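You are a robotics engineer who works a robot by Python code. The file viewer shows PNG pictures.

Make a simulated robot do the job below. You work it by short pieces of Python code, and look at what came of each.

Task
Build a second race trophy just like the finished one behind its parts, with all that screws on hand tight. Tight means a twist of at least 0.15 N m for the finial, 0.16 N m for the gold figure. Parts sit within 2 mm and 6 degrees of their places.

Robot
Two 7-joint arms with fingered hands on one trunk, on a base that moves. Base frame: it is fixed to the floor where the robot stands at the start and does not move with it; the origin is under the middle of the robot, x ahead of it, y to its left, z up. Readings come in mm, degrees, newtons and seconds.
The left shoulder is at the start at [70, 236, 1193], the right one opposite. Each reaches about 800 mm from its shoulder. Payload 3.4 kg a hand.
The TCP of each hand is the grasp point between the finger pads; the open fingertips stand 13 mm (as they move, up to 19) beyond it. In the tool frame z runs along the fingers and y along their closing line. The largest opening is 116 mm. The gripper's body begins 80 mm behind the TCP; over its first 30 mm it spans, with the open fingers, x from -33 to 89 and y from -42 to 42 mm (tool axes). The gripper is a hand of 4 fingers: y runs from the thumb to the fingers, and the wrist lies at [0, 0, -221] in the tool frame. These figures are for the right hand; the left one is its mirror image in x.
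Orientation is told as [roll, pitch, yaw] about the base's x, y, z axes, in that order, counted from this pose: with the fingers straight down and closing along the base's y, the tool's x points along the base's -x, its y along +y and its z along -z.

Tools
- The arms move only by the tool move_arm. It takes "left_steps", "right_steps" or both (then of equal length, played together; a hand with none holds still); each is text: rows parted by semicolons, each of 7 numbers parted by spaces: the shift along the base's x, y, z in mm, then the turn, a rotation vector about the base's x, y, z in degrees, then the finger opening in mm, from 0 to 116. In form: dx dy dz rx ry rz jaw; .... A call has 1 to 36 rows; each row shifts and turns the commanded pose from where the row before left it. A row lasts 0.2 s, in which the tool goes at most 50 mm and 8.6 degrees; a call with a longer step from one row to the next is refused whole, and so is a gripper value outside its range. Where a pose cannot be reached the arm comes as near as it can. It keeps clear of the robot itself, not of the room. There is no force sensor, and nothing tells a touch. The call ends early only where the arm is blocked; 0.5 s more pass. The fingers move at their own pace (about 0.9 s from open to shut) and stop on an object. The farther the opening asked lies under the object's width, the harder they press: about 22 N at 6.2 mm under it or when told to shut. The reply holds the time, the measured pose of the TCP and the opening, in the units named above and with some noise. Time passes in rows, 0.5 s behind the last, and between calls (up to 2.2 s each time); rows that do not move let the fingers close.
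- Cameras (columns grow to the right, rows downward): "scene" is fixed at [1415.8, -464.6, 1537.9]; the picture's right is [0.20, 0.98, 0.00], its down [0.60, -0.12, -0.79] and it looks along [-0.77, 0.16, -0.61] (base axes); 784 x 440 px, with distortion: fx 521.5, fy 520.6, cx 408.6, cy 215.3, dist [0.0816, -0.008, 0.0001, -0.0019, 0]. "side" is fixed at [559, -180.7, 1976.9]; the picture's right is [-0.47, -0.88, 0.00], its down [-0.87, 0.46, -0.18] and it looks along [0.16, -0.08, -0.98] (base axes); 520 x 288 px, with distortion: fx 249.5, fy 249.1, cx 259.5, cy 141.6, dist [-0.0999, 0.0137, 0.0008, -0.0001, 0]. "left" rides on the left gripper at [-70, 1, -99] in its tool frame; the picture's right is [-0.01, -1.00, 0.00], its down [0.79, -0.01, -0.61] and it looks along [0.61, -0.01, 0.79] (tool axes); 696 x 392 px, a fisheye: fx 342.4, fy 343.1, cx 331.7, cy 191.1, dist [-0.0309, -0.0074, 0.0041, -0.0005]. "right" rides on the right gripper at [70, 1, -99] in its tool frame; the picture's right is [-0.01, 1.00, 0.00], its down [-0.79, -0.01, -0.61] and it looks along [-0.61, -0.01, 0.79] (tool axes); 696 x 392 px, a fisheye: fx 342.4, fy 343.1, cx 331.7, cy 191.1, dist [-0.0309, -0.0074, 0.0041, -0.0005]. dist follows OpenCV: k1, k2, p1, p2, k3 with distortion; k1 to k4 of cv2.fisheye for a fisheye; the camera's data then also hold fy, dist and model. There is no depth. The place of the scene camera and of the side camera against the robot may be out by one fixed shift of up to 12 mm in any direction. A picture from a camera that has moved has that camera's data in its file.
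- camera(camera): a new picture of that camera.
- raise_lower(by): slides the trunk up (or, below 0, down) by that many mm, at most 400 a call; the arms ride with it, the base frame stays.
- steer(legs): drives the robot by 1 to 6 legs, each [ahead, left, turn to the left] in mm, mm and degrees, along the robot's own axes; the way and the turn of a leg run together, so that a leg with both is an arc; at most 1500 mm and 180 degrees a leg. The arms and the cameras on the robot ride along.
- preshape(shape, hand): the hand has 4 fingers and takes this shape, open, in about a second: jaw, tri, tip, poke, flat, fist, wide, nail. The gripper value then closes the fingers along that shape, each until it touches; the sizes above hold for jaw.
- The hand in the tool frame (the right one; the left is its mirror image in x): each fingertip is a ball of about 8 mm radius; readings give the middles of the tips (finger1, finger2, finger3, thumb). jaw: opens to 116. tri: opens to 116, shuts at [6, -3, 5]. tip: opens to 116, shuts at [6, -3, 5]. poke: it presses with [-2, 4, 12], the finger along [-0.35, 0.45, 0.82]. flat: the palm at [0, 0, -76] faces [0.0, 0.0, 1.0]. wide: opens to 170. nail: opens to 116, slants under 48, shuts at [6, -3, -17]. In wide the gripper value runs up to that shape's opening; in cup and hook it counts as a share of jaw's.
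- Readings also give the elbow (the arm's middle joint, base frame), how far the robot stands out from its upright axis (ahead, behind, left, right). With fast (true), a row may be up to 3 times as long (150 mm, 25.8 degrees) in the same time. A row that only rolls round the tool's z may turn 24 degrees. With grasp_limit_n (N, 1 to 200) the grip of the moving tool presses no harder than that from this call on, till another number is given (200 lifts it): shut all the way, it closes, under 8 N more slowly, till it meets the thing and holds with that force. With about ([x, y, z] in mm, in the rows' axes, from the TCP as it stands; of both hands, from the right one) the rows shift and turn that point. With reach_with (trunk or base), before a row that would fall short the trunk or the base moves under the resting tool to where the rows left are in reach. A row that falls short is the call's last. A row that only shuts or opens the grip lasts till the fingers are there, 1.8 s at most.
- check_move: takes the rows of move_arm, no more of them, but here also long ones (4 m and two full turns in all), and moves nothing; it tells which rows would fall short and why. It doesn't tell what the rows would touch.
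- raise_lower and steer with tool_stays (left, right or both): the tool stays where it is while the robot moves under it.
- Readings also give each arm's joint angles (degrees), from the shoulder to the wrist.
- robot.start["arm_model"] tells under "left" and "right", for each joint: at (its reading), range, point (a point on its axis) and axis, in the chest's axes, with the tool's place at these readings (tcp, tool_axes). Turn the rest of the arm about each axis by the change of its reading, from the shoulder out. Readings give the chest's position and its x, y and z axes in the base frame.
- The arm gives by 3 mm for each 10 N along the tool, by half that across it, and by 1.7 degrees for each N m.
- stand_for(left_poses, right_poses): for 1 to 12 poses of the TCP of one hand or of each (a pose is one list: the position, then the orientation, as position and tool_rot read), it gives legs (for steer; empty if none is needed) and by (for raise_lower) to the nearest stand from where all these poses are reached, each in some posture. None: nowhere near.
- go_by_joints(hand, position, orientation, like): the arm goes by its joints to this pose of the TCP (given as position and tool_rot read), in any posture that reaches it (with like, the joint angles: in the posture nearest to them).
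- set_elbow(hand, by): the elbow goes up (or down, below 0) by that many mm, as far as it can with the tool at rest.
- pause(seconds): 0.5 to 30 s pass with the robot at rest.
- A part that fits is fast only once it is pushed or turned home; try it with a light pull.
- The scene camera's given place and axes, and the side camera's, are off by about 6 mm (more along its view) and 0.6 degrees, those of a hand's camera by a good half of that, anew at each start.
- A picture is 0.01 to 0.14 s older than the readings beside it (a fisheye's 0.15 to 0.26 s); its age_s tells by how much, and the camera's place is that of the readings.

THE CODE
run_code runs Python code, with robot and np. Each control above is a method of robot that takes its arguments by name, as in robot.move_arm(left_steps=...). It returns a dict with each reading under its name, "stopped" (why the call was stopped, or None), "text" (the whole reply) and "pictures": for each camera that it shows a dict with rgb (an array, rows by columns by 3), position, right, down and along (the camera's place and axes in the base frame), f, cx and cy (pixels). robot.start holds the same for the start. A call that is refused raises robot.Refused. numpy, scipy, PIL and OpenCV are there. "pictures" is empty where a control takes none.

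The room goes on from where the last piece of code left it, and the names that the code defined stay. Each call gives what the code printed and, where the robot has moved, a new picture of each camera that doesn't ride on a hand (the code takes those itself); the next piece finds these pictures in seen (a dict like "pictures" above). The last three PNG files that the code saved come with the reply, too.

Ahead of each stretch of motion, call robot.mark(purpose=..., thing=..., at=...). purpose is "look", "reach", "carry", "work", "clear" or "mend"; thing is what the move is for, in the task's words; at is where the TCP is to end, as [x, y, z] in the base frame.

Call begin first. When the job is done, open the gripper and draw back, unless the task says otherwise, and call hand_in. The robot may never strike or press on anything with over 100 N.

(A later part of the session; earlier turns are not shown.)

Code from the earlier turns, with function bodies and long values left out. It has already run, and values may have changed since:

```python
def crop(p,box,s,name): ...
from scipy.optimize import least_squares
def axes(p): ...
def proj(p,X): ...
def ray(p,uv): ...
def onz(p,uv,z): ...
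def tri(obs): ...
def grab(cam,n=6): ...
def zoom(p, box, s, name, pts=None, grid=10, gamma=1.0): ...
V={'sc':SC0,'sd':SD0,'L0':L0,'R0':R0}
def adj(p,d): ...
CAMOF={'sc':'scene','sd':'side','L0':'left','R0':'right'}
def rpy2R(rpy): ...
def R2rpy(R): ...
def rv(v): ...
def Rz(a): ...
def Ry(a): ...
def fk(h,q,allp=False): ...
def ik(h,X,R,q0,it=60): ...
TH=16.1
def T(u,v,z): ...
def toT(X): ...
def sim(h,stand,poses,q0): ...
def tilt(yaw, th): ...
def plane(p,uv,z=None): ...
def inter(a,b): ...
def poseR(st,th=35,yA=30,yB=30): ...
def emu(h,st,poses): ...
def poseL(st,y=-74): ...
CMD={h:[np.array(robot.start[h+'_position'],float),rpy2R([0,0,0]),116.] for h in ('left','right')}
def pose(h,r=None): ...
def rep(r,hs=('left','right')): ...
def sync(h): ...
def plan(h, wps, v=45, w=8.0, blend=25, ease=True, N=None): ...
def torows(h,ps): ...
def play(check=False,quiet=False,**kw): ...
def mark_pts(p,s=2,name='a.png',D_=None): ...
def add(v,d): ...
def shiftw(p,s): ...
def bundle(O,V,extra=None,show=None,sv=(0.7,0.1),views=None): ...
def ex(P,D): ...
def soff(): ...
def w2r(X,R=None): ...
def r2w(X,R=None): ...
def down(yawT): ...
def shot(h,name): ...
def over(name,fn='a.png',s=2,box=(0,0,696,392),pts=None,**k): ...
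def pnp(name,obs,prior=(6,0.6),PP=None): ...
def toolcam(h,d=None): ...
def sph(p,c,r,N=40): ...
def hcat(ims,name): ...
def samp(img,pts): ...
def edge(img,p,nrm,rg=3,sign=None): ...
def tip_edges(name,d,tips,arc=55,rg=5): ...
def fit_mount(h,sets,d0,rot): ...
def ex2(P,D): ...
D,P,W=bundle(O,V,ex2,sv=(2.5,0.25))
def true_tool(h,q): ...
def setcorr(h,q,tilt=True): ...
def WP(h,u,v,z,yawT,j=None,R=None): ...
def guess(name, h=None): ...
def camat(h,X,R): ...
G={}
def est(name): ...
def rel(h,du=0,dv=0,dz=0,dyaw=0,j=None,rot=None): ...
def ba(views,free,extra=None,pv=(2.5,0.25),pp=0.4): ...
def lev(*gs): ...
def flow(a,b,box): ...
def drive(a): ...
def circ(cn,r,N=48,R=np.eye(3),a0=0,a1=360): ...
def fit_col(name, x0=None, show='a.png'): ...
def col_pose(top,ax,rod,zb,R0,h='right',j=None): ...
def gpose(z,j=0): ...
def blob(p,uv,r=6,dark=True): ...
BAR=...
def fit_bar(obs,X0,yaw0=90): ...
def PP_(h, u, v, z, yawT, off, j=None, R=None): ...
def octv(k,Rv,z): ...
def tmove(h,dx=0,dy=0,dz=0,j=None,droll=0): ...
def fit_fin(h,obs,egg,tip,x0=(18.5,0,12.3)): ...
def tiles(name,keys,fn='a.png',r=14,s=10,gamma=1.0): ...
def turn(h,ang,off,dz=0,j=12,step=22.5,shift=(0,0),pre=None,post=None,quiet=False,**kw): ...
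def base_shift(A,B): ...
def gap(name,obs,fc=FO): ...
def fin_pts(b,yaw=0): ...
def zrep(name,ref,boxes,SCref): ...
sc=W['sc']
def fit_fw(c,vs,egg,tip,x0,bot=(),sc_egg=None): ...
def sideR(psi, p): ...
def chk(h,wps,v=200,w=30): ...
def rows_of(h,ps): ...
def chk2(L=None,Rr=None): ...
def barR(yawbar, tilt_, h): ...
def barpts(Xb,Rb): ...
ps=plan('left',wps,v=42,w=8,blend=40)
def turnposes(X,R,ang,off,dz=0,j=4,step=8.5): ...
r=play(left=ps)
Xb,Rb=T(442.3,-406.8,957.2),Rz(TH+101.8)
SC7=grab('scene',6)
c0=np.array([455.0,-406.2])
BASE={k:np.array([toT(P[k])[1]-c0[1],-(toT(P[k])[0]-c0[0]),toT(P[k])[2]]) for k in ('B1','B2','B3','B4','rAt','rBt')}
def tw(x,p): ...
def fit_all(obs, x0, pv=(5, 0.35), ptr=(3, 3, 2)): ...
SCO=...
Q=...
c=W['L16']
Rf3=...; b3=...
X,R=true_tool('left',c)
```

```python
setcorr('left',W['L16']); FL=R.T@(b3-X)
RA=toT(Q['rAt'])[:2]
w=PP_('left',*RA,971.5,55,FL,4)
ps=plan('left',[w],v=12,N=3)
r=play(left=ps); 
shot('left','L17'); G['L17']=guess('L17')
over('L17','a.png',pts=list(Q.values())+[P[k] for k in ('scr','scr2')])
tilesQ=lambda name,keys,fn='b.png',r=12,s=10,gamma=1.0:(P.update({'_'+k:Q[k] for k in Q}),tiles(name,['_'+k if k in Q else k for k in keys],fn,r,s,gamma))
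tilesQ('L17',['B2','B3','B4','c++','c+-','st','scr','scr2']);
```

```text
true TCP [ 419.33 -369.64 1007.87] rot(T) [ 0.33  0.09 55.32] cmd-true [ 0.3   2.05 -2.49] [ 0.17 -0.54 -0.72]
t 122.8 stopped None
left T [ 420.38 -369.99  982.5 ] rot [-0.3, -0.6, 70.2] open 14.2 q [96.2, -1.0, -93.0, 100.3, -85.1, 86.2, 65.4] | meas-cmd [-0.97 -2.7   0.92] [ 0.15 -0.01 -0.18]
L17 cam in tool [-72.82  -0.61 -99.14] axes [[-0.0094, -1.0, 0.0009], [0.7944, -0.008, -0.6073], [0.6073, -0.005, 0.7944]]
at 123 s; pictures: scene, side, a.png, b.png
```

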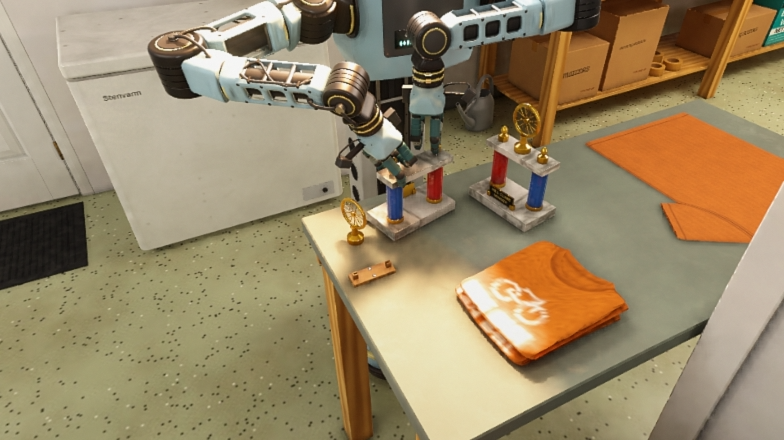

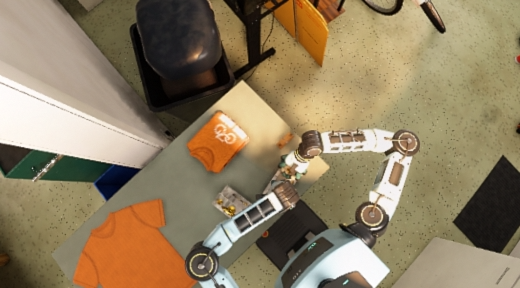

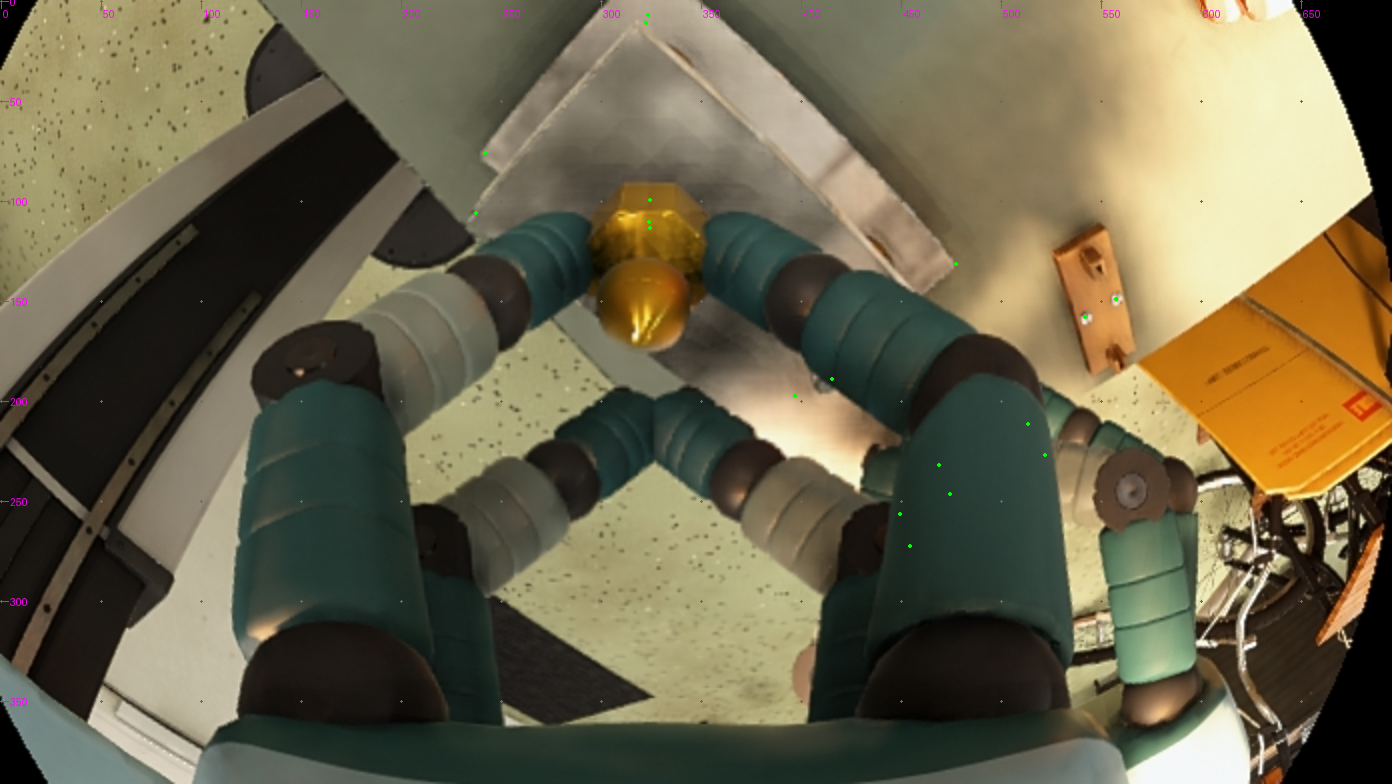

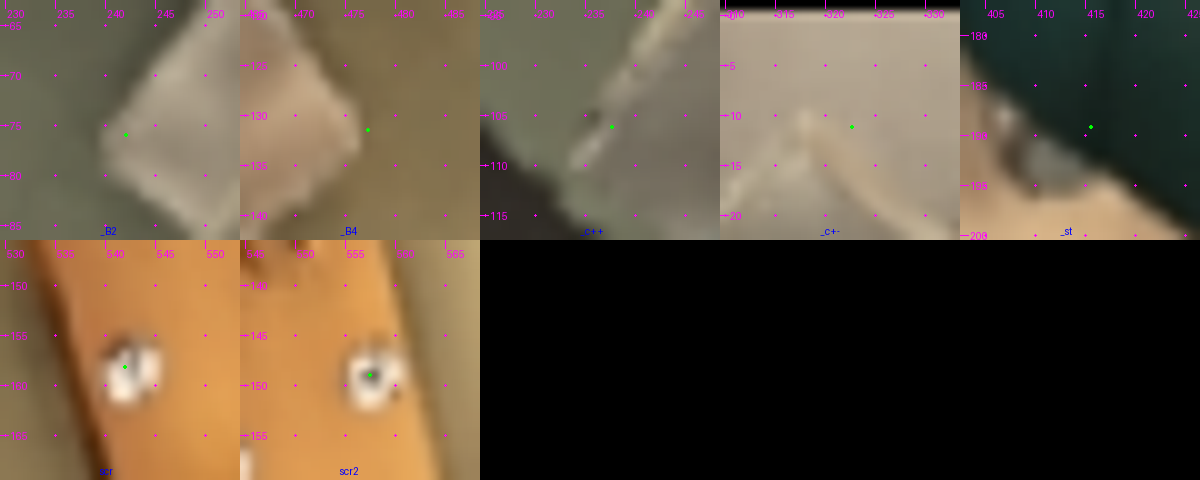

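```python
O16={'B2':(251.2,64.3),'B4':(470.7,118.8),'c++':(253.3,83),'c+-':(328,1.5),'hF':(327.6,78.3),'rAt':(328.5,89.3),'scr':(534.1,146.9),'scr2':(548.8,138.2),'h1':(519.3,118),'h2':(543.3,104.3),'h3':(558.7,163.5),'h4':(537,175.3)}
O17={'B2':(239.2,78),'B4':(476.8,133.2),'c++':(233,110.3),'c+-':(318.3,11),'st':(411.8,191),'scr':(542.6,158.7),'scr2':(557.7,149.2)}
xt,Q=fit_all({'sc':SCO,'L16':O16,'L17':O17},[442.3,-407.9,102.5])
X,R=true_tool('left',W['L16']); print('rod by ray in L16',toT(onz(W['L16'],np.array(O16['rAt']),968)))
X,R=true_tool('left',W['L17']); print('finial bottom',toT(X+R@FL),'rod',toT(Q['rAt']))
```

```text
trophy [ 441.94 -408.05  102.76] bar off [ 0.52  1.54 -1.02] rodA [ 430.39 -354.02  968.  ] rodB [ 453.29 -461.23  968.  ] stud [ 442.46 -406.51  967.3 ]
sc {'B1': [1.8, -0.1], 'B4': [-0.4, 0.5], 'B3': [-0.1, 0.2], 'c--': [-0.8, 0.4], 'c-+': [0.5, 0.6], 'c+-': [-0.4, -0.0], 'c++': [1.1, -1.0], 'rAt': [-0.4, 0.0]}
L16 {'B2': [0.1, 0.2], 'B4': [-0.6, 0.4], 'c++': [-0.9, 0.1], 'c+-': [-0.1, 0.6], 'hF': [0.9, -0.4], 'rAt': [-0.0, -0.3], 'scr': [-0.3, -0.1], 'scr2': [-0.0, 0.0], 'h1': [1.2, -0.5], 'h2': [0.7, 0.1], 'h3': [-0.5, -0.2], 'h4': [-0.1, 0.1]}
L17 {'B2': [0.3, -0.1], 'B4': [-0.2, -0.6], 'c++': [-0.2, -1.9], 'c+-': [-0.6, 0.8], 'st': [1.4, 0.5], 'scr': [-0.4, 0.1], 'scr2': [0.1, 0.2]}
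L16 d [-0.15  0.09  0.24] TCP [ 419.16 -369.6  1008.15] [ 0.36  0.12 55.38]
L17 d [ 0.79 -1.38 -1.61] TCP [ 421.95 -370.29  982.17] [-0.07 -0.23 54.78]
rod by ray in L16 [ 430.31 -354.17  968.  ]
finial bottom [ 431.71 -354.9   969.68] rod [ 430.39 -354.02  968.  ]
at 123 s; pictures: none, as the robot has not moved
```

```python
setcorr('left',W['L17'])
w1=rel('left',du=-1.35,dv=0.8); X,R,_=w1
ps=[(X,R,4),(X+[0,0,-2.5],R,4),(X+[0,0,-5.5],R,4),(X+[0,0,-8.3],R,4)]
r=play(left=ps); print(r['left_fingertips'])
shot('left','L18'); G['L18']=guess('L18')
over('L18','a.png',pts=list(Q.values())+[P[k] for k in ('scr','scr2')])
tilesQ('L18',['B2','B3','B4','c++','c+-','st','scr','scr2'])
print('finial flow',flow(V['L17'],V['L18'],(305,88,345,170)))
```

```text
true TCP [ 421.95 -370.29  982.17] rot(T) [-0.07 -0.23 54.78] cmd-true [-0.6  3.  -0.6] [ 0.02 -0.35 -0.5 ]
t 123.9 stopped None
left T [ 420.44 -369.07  974.1 ] rot [-0.3, -0.7, 70.2] open 14.2 q [95.5, -1.0, -93.8, 100.6, -85.9, 85.4, 65.7] | meas-cmd [ 0.44 -2.58  0.82] [ 0.25 -0.04 -0.18]
[[-19.0, 15.9, 4.3], [18.2, 5.1, 0.9], [18.8, -5.0, 1.1], [-18.9, -13.4, 4.1]]
L18 cam in tool [ -71.76   -0.11 -100.63] axes [[-0.0102, -0.9999, 0.0001], [0.7933, -0.0081, -0.6088], [0.6087, -0.0061, 0.7934]]
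finial flow [ 0.02 -0.04]
at 124 s; pictures: scene, side, a.png, b.png
```

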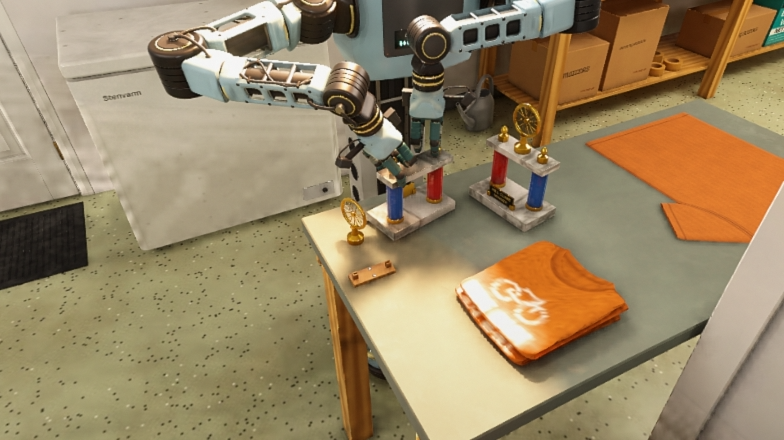

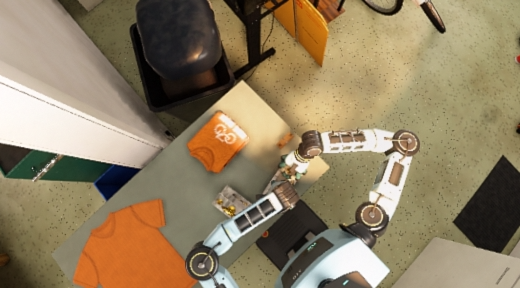

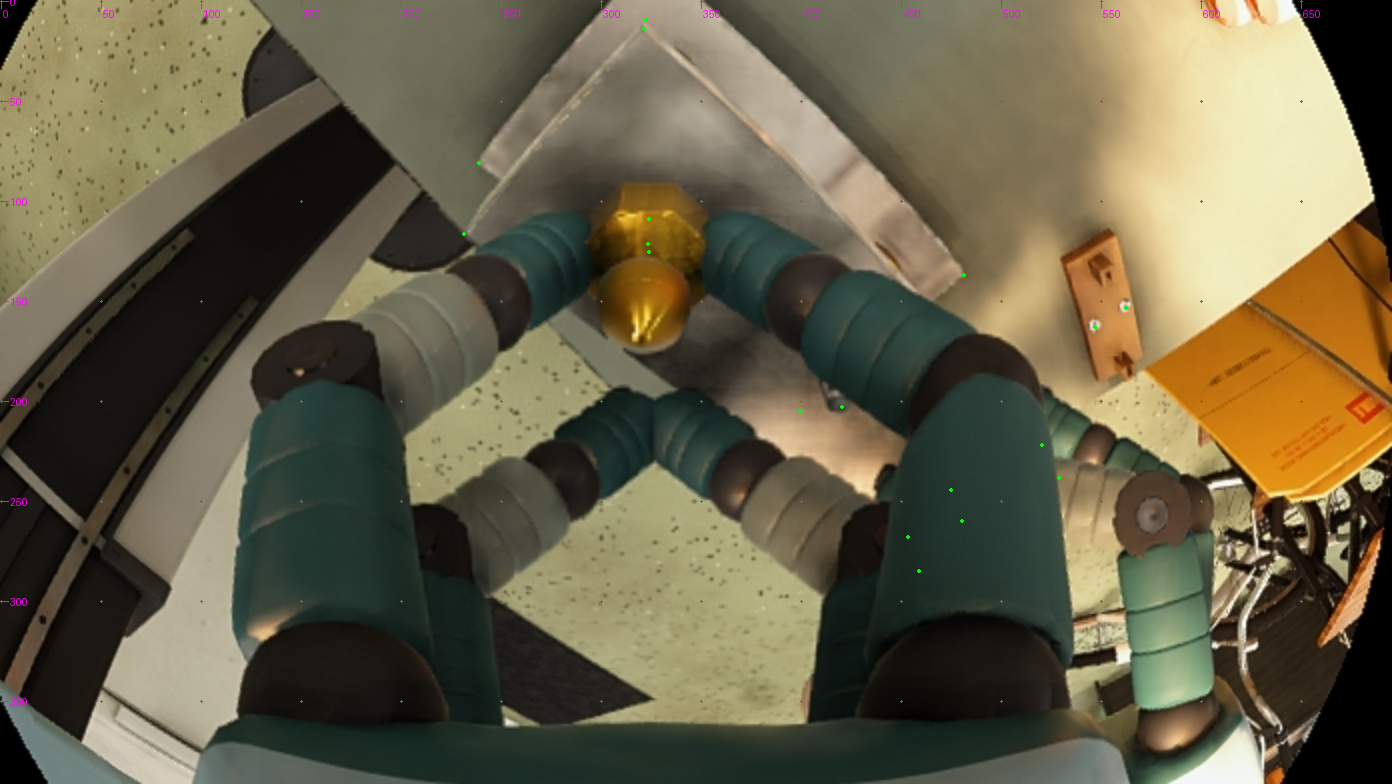

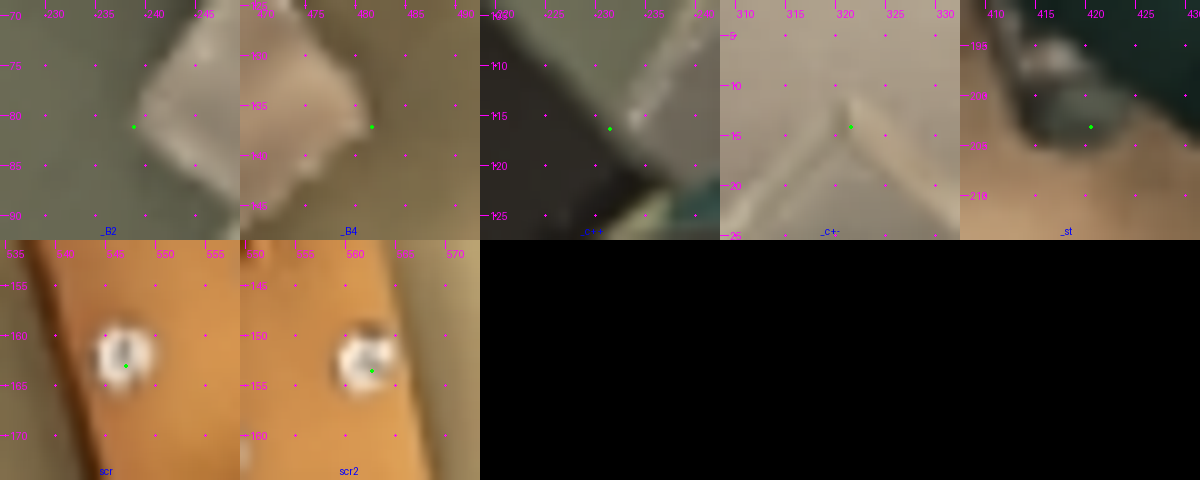

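```python
O18={'B2':(238.7,80.2),'B4':(481.2,137),'c++':(233,116.5),'c+-':(321.5,11),'st':(419.8,202),'scr':(547,162),'scr2':(562.2,152.6)}
xt,Q=fit_all({'sc':SCO,'L16':O16,'L17':O17,'L18':O18},[442.0,-408,102.7])
X,R=true_tool('left',W['L18']); print('finial bottom',toT(X+R@FL),'rod',toT(Q['rAt']))
hcat([zoom(V[k],(285,80,365,185),8,None,grid=5,gamma=0.6) for k in ('L17','L18')],'a.png')
SC8=grab('scene',8); zoom(SC8,(405,115,465,175),14,'b.png',grid=5)
```

```text
trophy [ 441.95 -408.12  102.64] bar off [ 0.58  1.53 -0.91] rodA [ 430.51 -354.07  968.  ] rodB [ 453.19 -461.32  968.  ] stud [ 442.54 -406.59  967.3 ]
sc {'B1': [1.8, -0.1], 'B4': [-0.5, 0.5], 'B3': [-0.1, 0.3], 'c--': [-0.8, 0.4], 'c-+': [0.4, 0.6], 'c+-': [-0.4, -0.0], 'c++': [1.1, -1.0], 'rAt': [-0.4, 0.1]}
L16 {'B2': [0.1, 0.1], 'B4': [-0.7, 0.6], 'c++': [-0.9, 0.2], 'c+-': [-0.1, 0.7], 'hF': [0.9, -0.4], 'rAt': [-0.0, -0.4], 'scr': [-0.3, -0.1], 'scr2': [-0.0, 0.0], 'h1': [1.2, -0.5], 'h2': [0.6, 0.1], 'h3': [-0.5, -0.2], 'h4': [-0.1, 0.1]}
L17 {'B2': [0.3, -0.0], 'B4': [-0.3, -0.4], 'c++': [-0.1, -1.8], 'c+-': [-0.7, 0.8], 'st': [1.5, 0.5], 'scr': [-0.3, 0.1], 'scr2': [0.1, 0.1]}
L18 {'B2': [0.1, 0.2], 'B4': [0.1, -0.4], 'c++': [-1.3, -1.2], 'c+-': [0.1, 2.2], 'st': [0.8, -0.2], 'scr': [-0.3, 0.2], 'scr2': [0.2, 0.1]}
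L16 d [ 0.12 -0.12  0.01] TCP [ 419.26 -369.68 1008.15] [ 0.38  0.1  55.36]
L17 d [ 0.   -0.25  0.06] TCP [ 421.98 -370.39  982.14] [-0.08 -0.3  54.71]
L18 d [-0.16 -0.18  0.41] TCP [ 420.47 -369.78  974.33] [-0.15 -0.19 54.73]
finial bottom [ 430.25 -354.41  961.82] rod [ 430.51 -354.07  968.  ]
at 124 s; pictures: a.png, b.png
```

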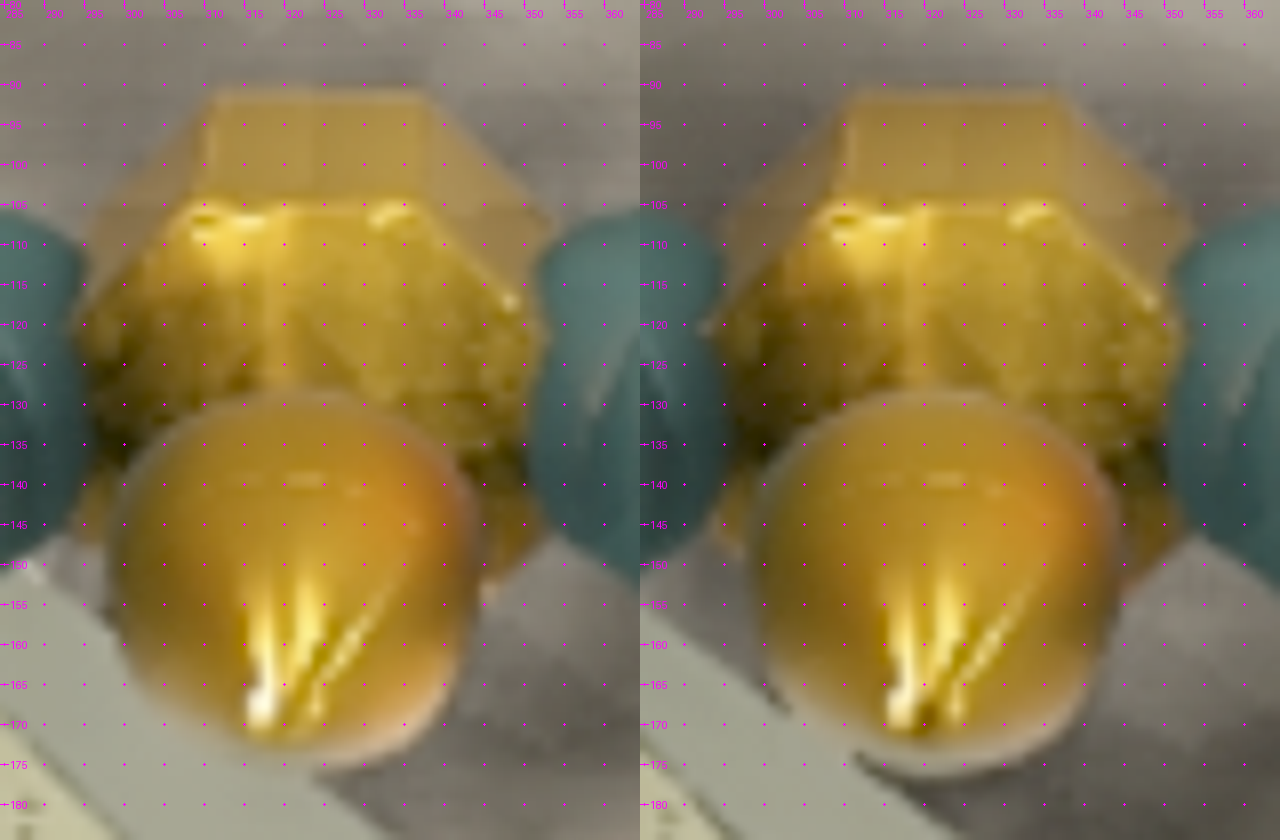

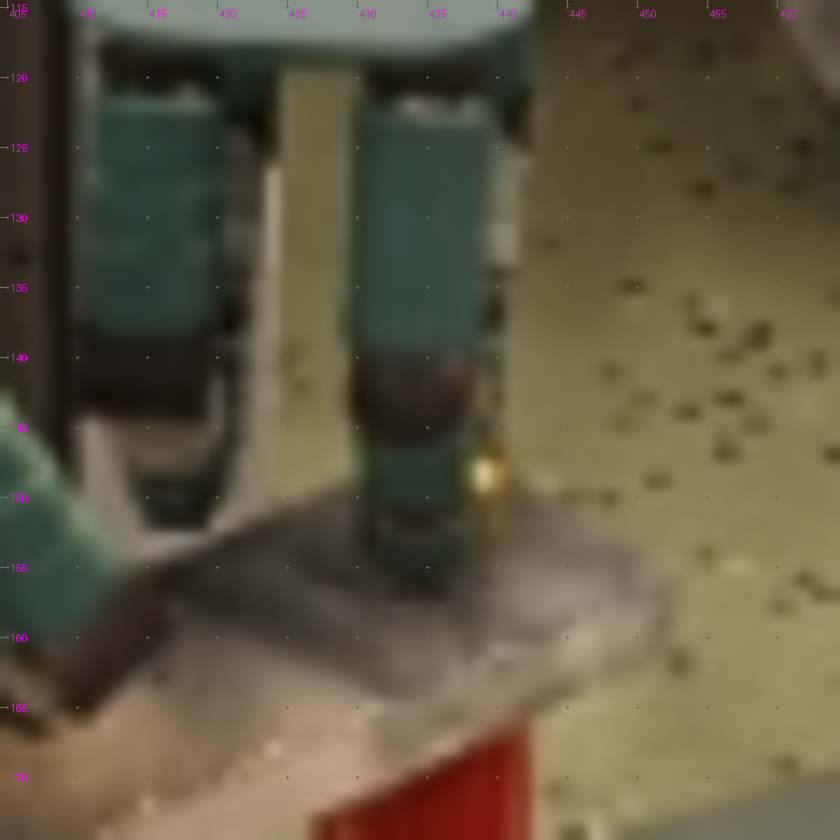

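```python
setcorr('left',W['L18'])
robot.mark(purpose='work',thing='finial',at=[float(a) for a in CMD['left'][0]])
r=turn('left',-90,FL,dz=-0.6,j=4,step=8.2,pre=[(0,0,-1.8,0,0,0,4)])
shot('left','L19'); G['L19']=guess('L19')
over('L19','a.png',pts=list(Q.values())+[P[k] for k in ('scr','scr2','M1','M2','tab1','Mt1','Mt2')])
hcat([zoom(V[k],(285,80,365,185),8,None,grid=5,gamma=0.6) for k in ('L18','L19')],'b.png')
SC9=grab('scene',8); hcat([zoom(s,(405,115,465,175),10,None,grid=5) for s in (SC8,SC9)],'c.png')
```

```text
true TCP [ 420.47 -369.78  974.33] rot(T) [-0.15 -0.19 54.73] cmd-true [-0.47  3.29 -1.06] [ 0.1  -0.31 -0.46]
t 127.0 stopped None
left T [ 415.48 -343.7   973.2 ] rot [-0.3, -0.8, -19.4] open 14.2 q [93.9, 4.7, -92.9, 107.6, -87.8, 85.8, -22.5] | meas-cmd [ 0.82 -2.49  2.32] [-0.08 -0.34  0.22]
[[-19.0, 15.9, 4.3], [18.2, 5.1, 0.9], [18.8, -5.0, 1.1], [-18.9, -13.4, 4.1]]
L19 cam in tool [-69.77  -0.19 -99.74] axes [[-0.0085, -1.0, 0.0015], [0.7955, -0.0077, -0.6059], [0.6059, -0.004, 0.7955]]
at 127 s; pictures: scene, side, a.png, b.png, c.png
```

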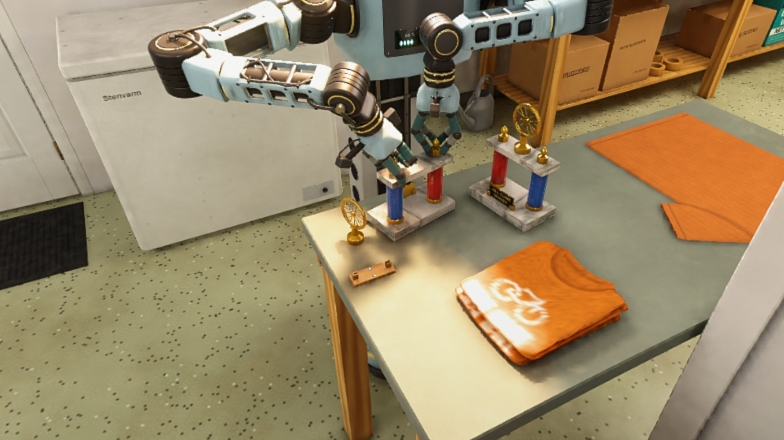

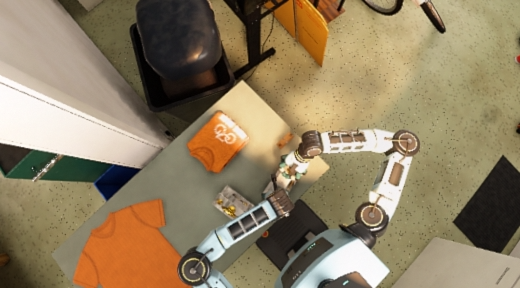

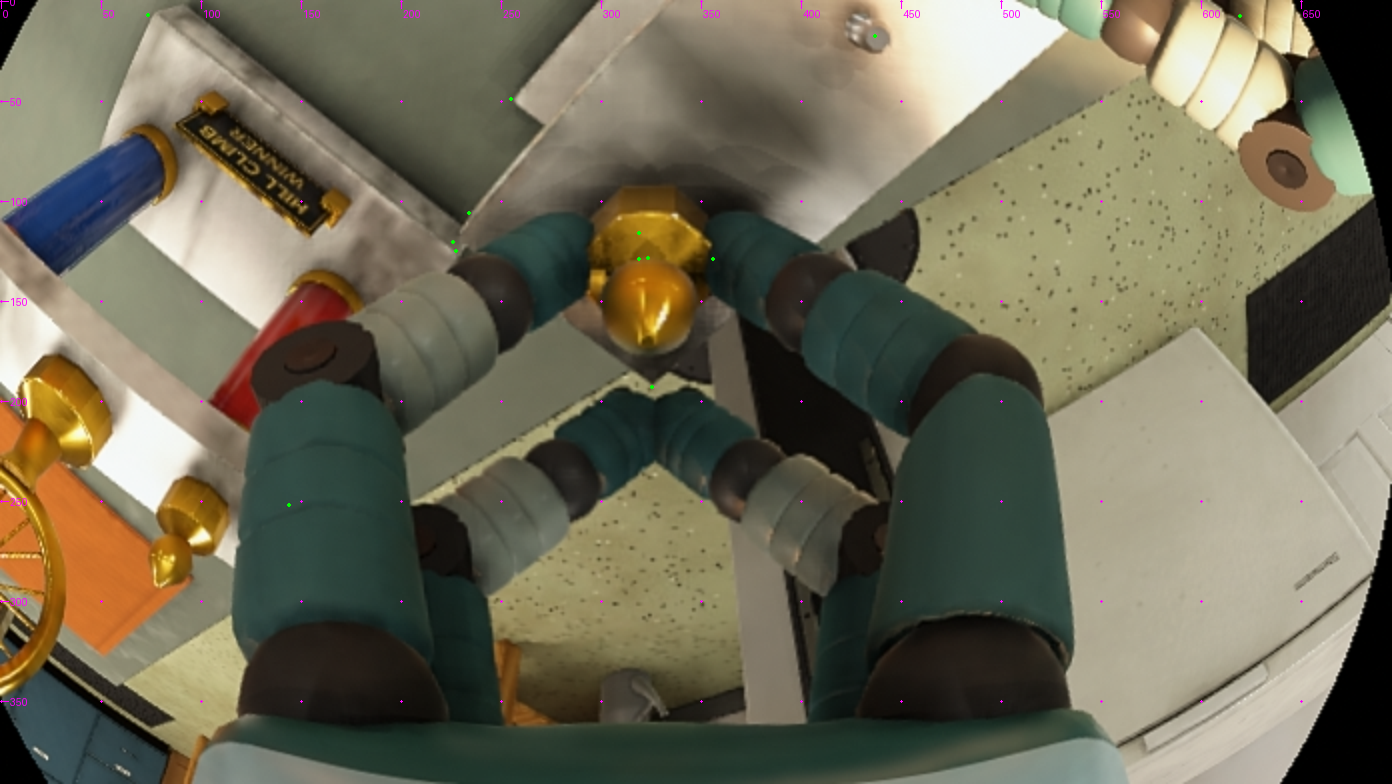

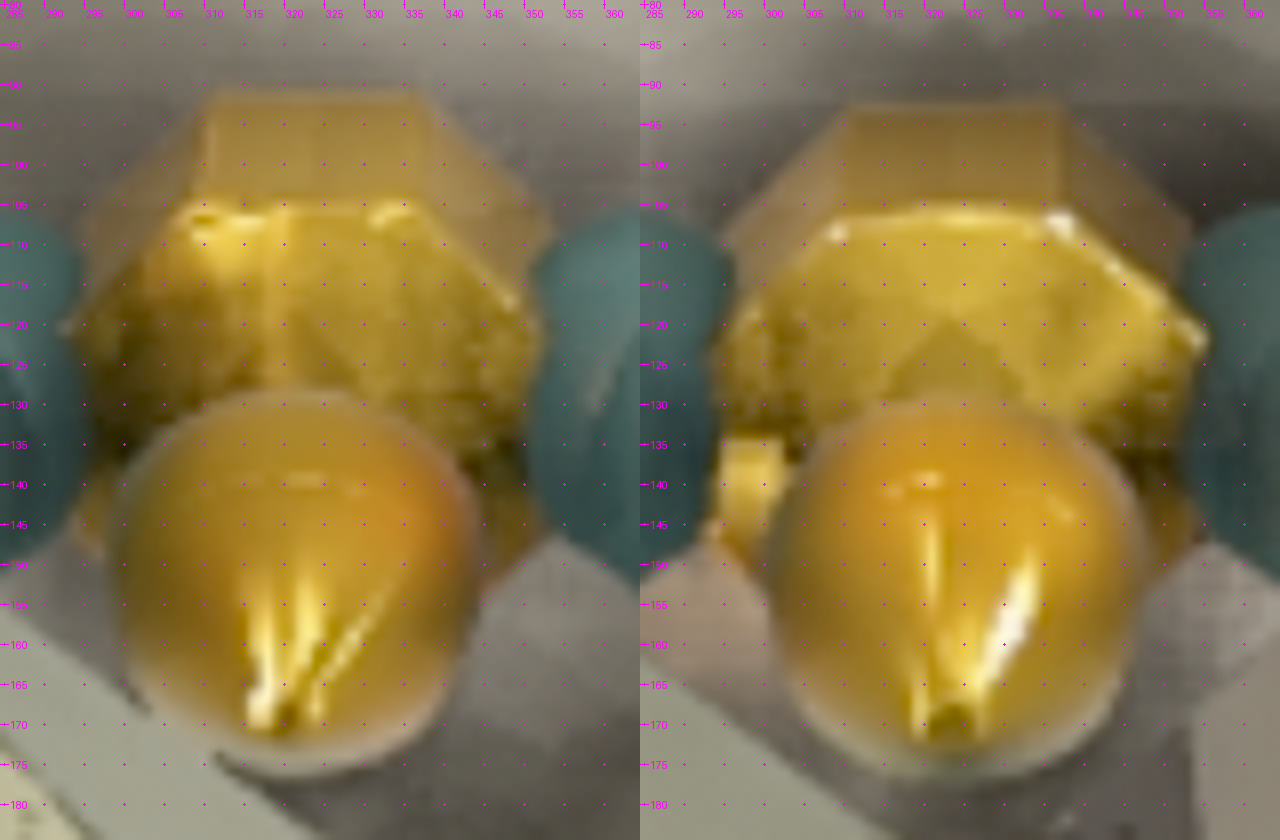

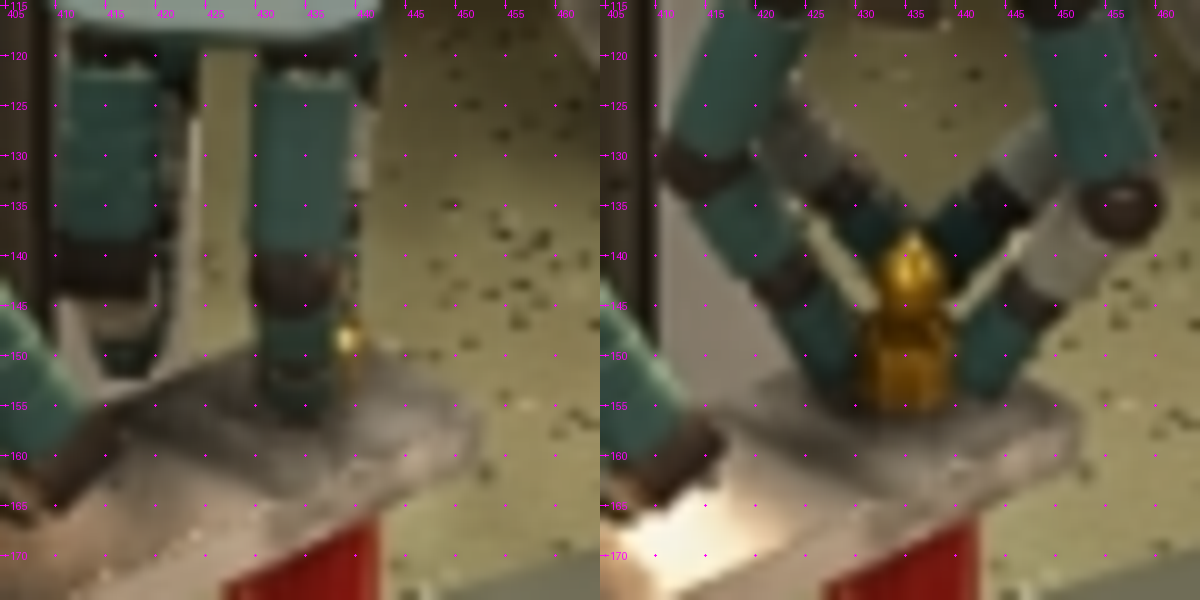

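```python
tilesQ('L19',['B3','c++','c+-','st','M2'],'a.png')
hcat([zoom(V['L19'],(415,0,450,32),12,None,grid=5),zoom(V['L19'],(215,100,250,140),12,None,grid=5),zoom(V['L19'],(65,0,105,25),12,None,grid=5)],'b.png')
```

```text
at 127 s; pictures: a.png, b.png
```

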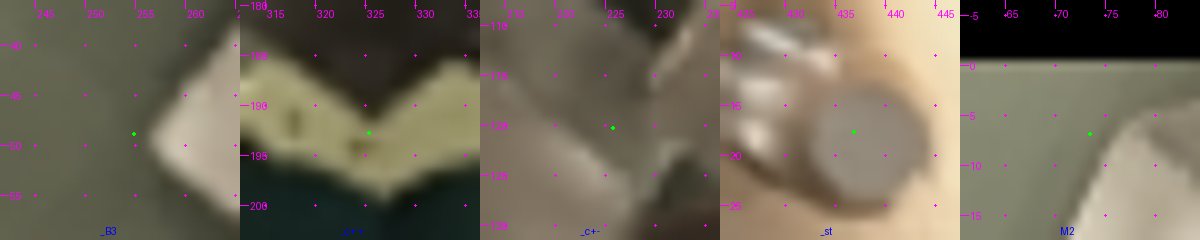

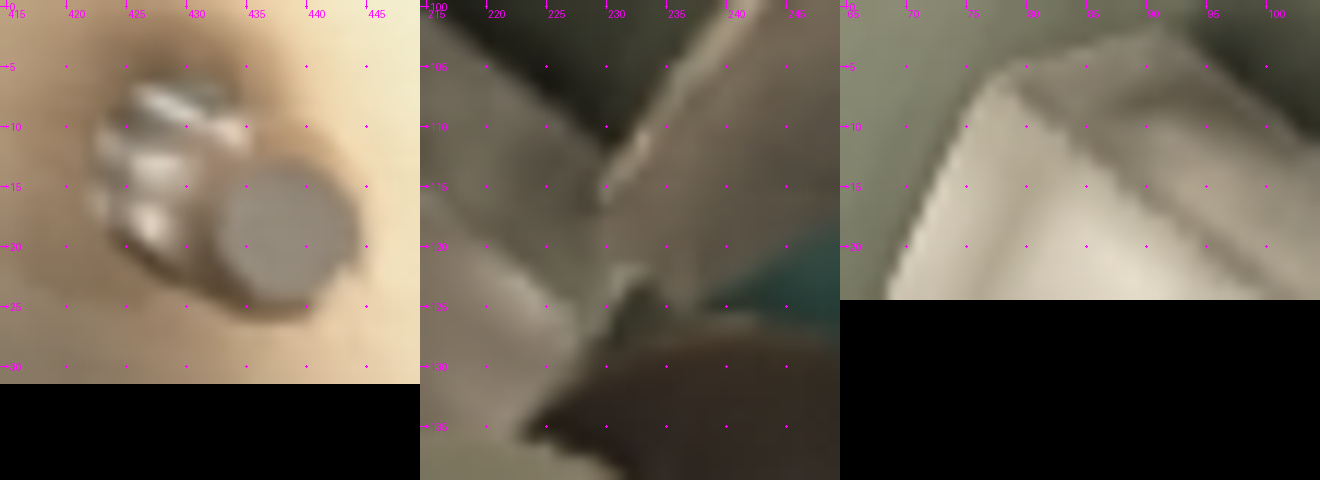

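```python
O19={'B3':(256.3,49.5),'c++':(325.3,192.3),'c+-':(229,120),'st':(438.2,18.8),'M2':(77.5,5.8),'M1':(227.8,126.5)}
xt,Q=fit_all({'sc':SCO,'L16':O16,'L18':O18,'L19':O19},[442.0,-408,102.7])
c=W['L19']; X,R=true_tool('left',c)
b3,Rf3=fit_fw(c,[(337.3,105.7),(308.5,106.5),(292.7,122),(355.3,121.5),(292.5,147.5)],(324,153.5),(323.5,170),[431,-353,961],bot=[(310.5,92.7),(336.8,92.3),(294.7,108),(353.3,107.3)])
print('in tool',R.T@(b3-X),'cmd-true',toT(CMD['left'][0]-X))
def sc_egg(S,guess_,r=3):
    return None
hcat([zoom(SC9,(420,130,452,162),25,None,grid=5,pts=proj(sc,fin_pts(T(430.5,-354.07,z),TH-35))) for z in (961,957.3)],'a.png')
```

```text
trophy [ 442.36 -408.3   102.59] bar off [ 0.66  1.42 -0.77] rodA [ 430.97 -354.25  968.  ] rodB [ 453.54 -461.52  968.  ] stud [ 443.01 -406.88  967.3 ]
sc {'B1': [1.8, -0.0], 'B4': [-0.5, 0.6], 'B3': [-0.0, 0.4], 'c--': [-0.8, 0.6], 'c-+': [0.4, 0.8], 'c+-': [-0.4, 0.1], 'c++': [1.1, -0.9], 'rAt': [-0.3, 0.2]}
L16 {'B2': [0.2, -0.1], 'B4': [-0.5, 0.6], 'c++': [-0.8, 0.4], 'c+-': [-0.1, 0.6], 'hF': [1.0, -0.3], 'rAt': [0.0, -0.6], 'scr': [-0.3, -0.1], 'scr2': [-0.0, 0.0], 'h1': [1.1, -0.6], 'h2': [0.6, 0.0], 'h3': [-0.5, -0.1], 'h4': [-0.1, 0.2]}
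L18 {'B2': [0.1, 0.1], 'B4': [0.2, -0.4], 'c++': [-1.2, -1.0], 'c+-': [0.0, 2.2], 'st': [1.1, -0.2], 'scr': [-0.4, 0.2], 'scr2': [0.1, 0.1]}
L19 {'B3': [0.3, 0.3], 'c++': [0.9, 0.2], 'c+-': [-0.8, -0.8], 'st': [-0.2, 0.5], 'M2': [-0.9, 0.2], 'M1': [0.6, -0.6]}
L16 d [ 0.38 -0.42 -0.18] TCP [ 419.59 -370.01 1007.93] [ 0.4   0.08 55.32]
L18 d [ 0.39 -0.39 -0.03] TCP [ 420.82 -370.08  974.26] [-0.12 -0.22 54.7 ]
L19 d [0.31 0.7  1.76] TCP [ 416.04 -344.67  973.01] [ -0.43  -0.81 -34.71]
finial [ 431.53 -354.33  961.6    55.97   -2.31   -0.04] rms 1.3650586469554544
in tool [-18.07   0.96  11.65] cmd-true [-1.38  3.46 -2.13]
at 127 s; pictures: a.png
```

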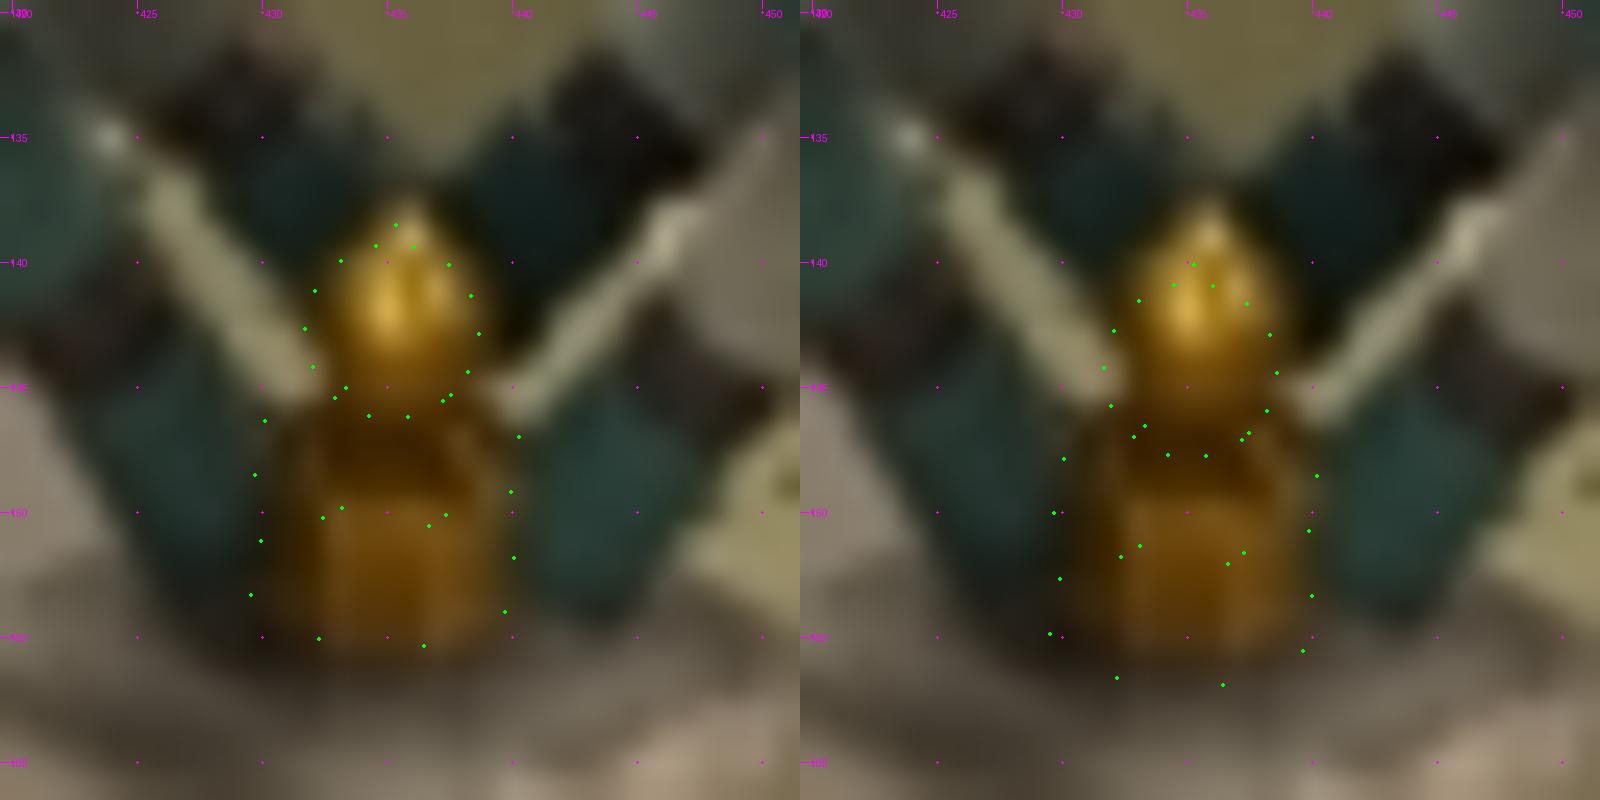

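```python
r=turn('left',-135,FL,dz=-0.9,j=4,step=8.5)
shot('left','L20'); G['L20']=guess('L20')
over('L20','a.png',pts=list(Q.values())[:17]+[P[k] for k in ('scr','scr2','M1','M2','tab1','Mt1','Mt2')])
hcat([zoom(V[k],(285,80,365,185),8,None,grid=5,gamma=0.6) for k in ('L19','L20')],'b.png')
SC10=grab('scene',8); hcat([zoom(s,(405,115,465,175),10,None,grid=5) for s in (SC9,SC10)],'c.png')
```

```text
t 130.6 stopped None
left T [ 449.34 -350.45  973.3 ] rot [-0.3, -0.9, -154.3] open 14.3 q [91.6, 3.4, -91.5, 98.9, -87.8, 88.3, -164.8] | meas-cmd [ 1.48 -3.04  3.32] [-0.23  0.39  0.32]
[[-19.0, 15.9, 4.3], [18.2, 5.1, 0.9], [18.8, -5.0, 1.1], [-19.0, -15.0, 4.4]]
L20 cam in tool [-70.33   1.01 -99.11] axes [[-0.008, -1.0, -0.0005], [0.7955, -0.006, -0.6059], [0.6058, -0.0053, 0.7956]]
at 131 s; pictures: scene, side, a.png, b.png, c.png
```

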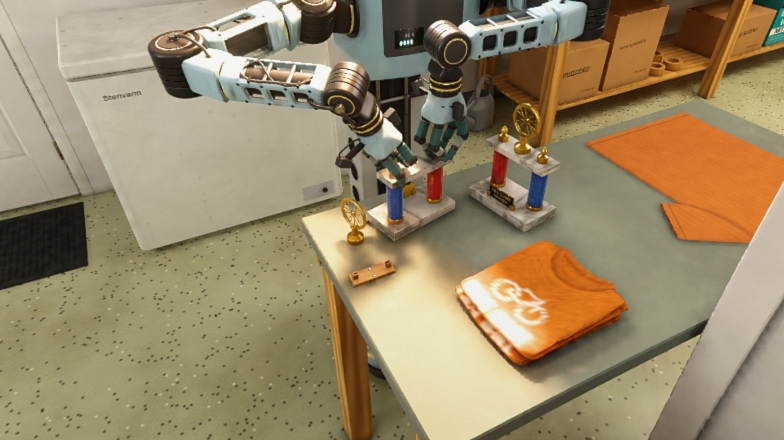

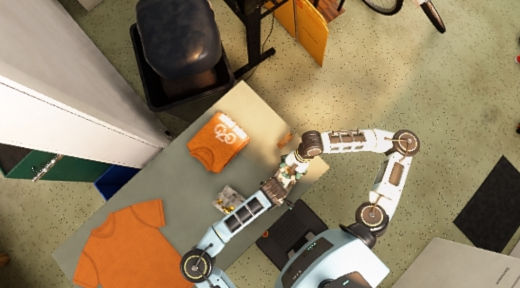

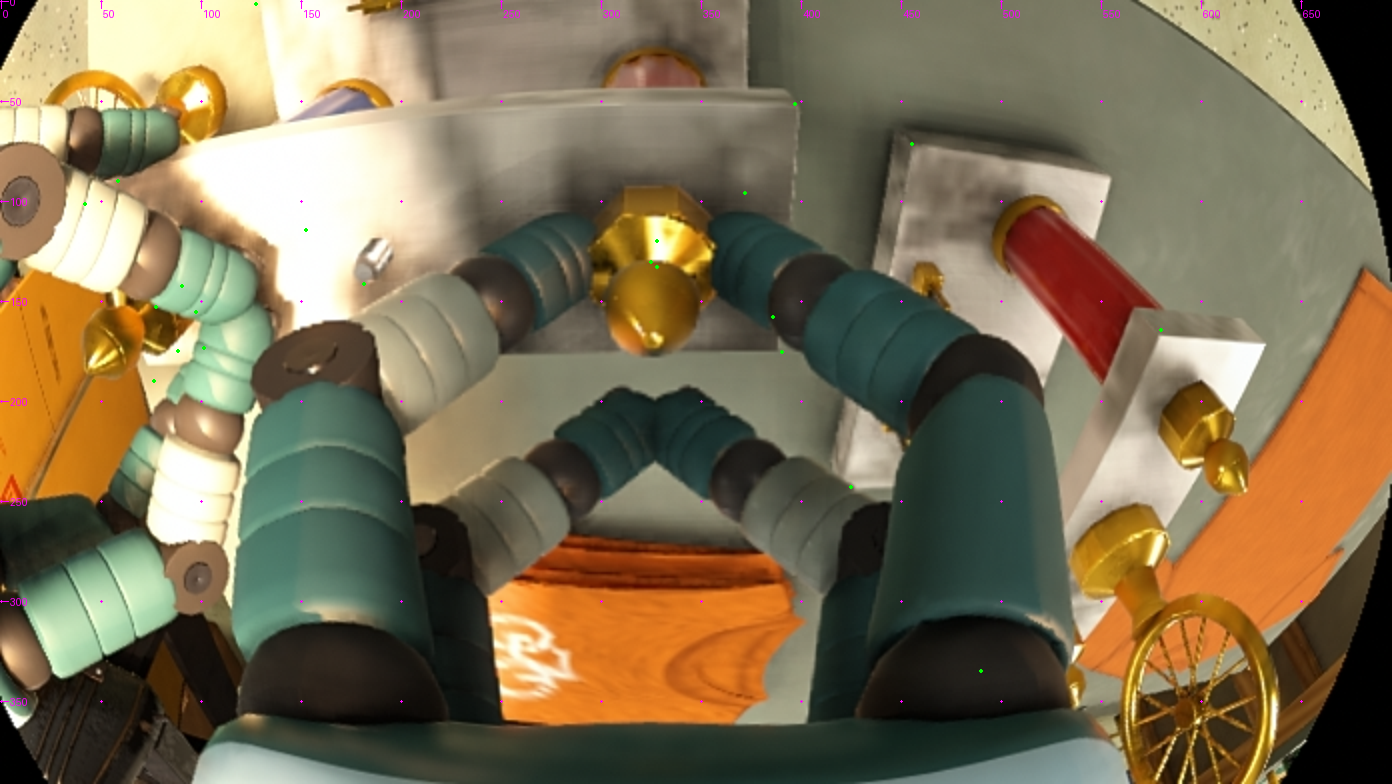

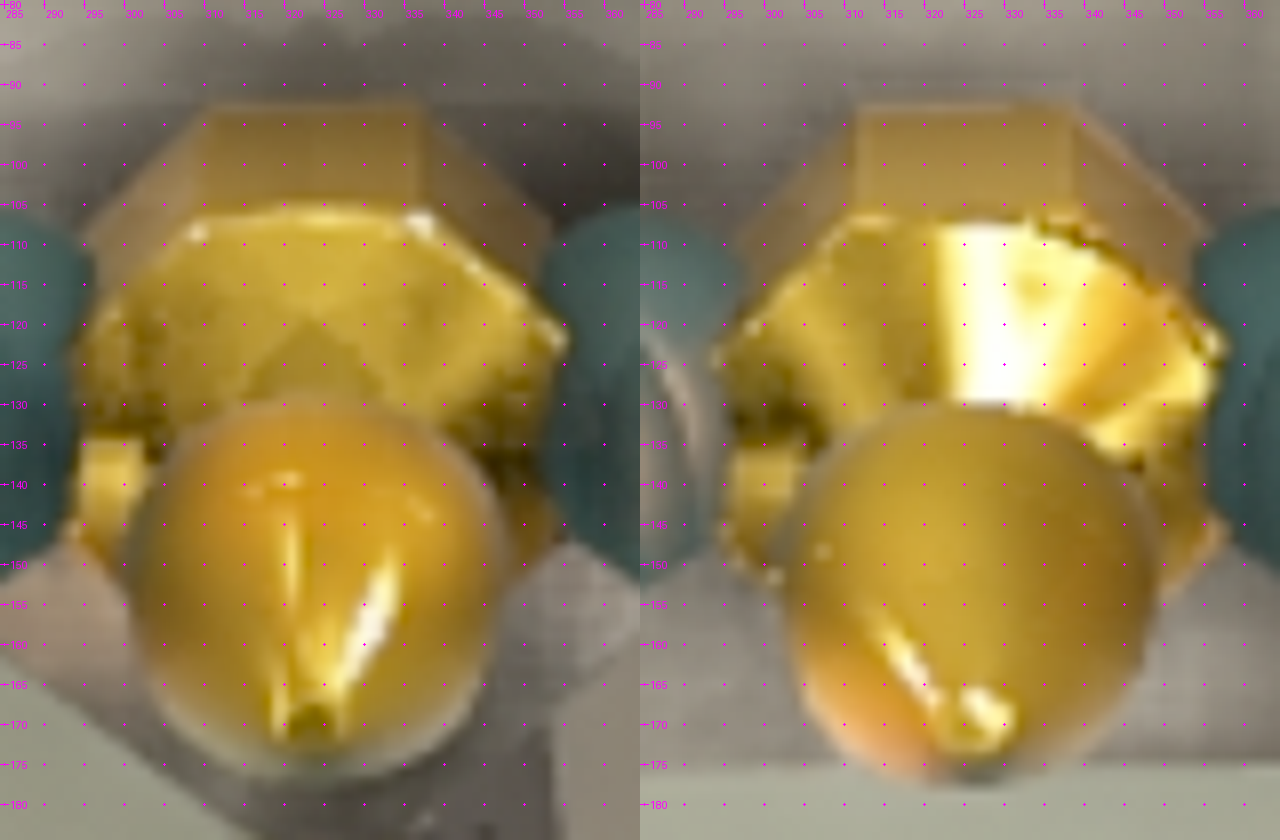

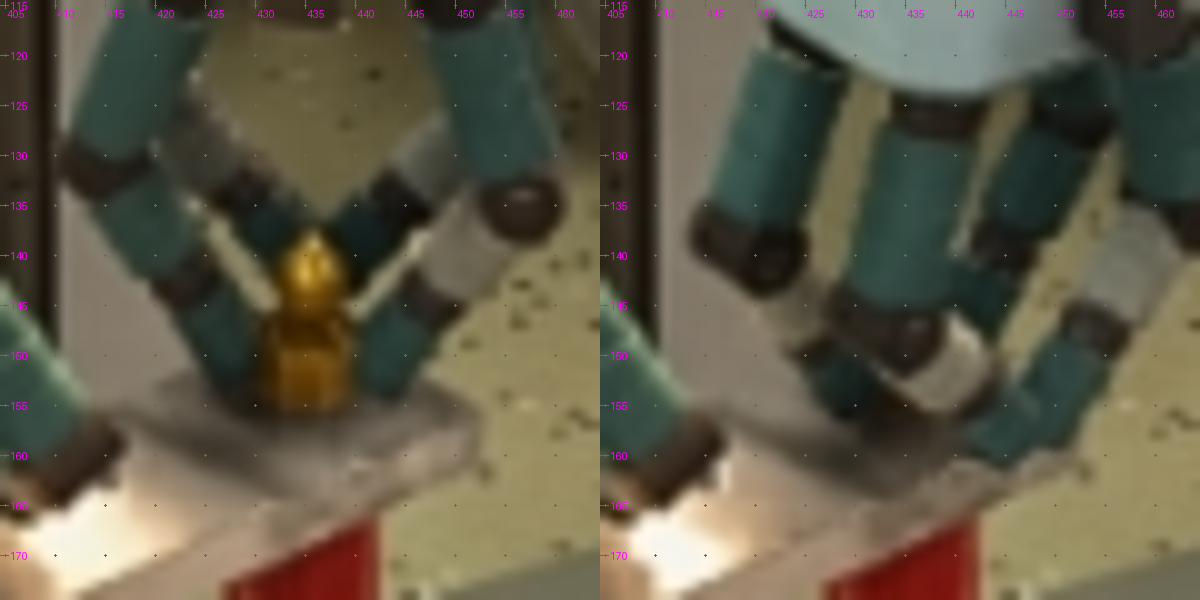

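```python
hcat([zoom(V['L20'],bx,10,None,grid=5) for bx in [(380,35,410,65),(375,160,405,190),(172,113,202,145),(440,58,470,88)]],'a.png')
hcat([zoom(V['L20'],bx,10,None,grid=5) for bx in [(540,75,570,105),(410,225,440,255),(560,148,595,180),(615,155,645,185)]],'b.png')
```

```text
at 131 s; pictures: a.png, b.png
```

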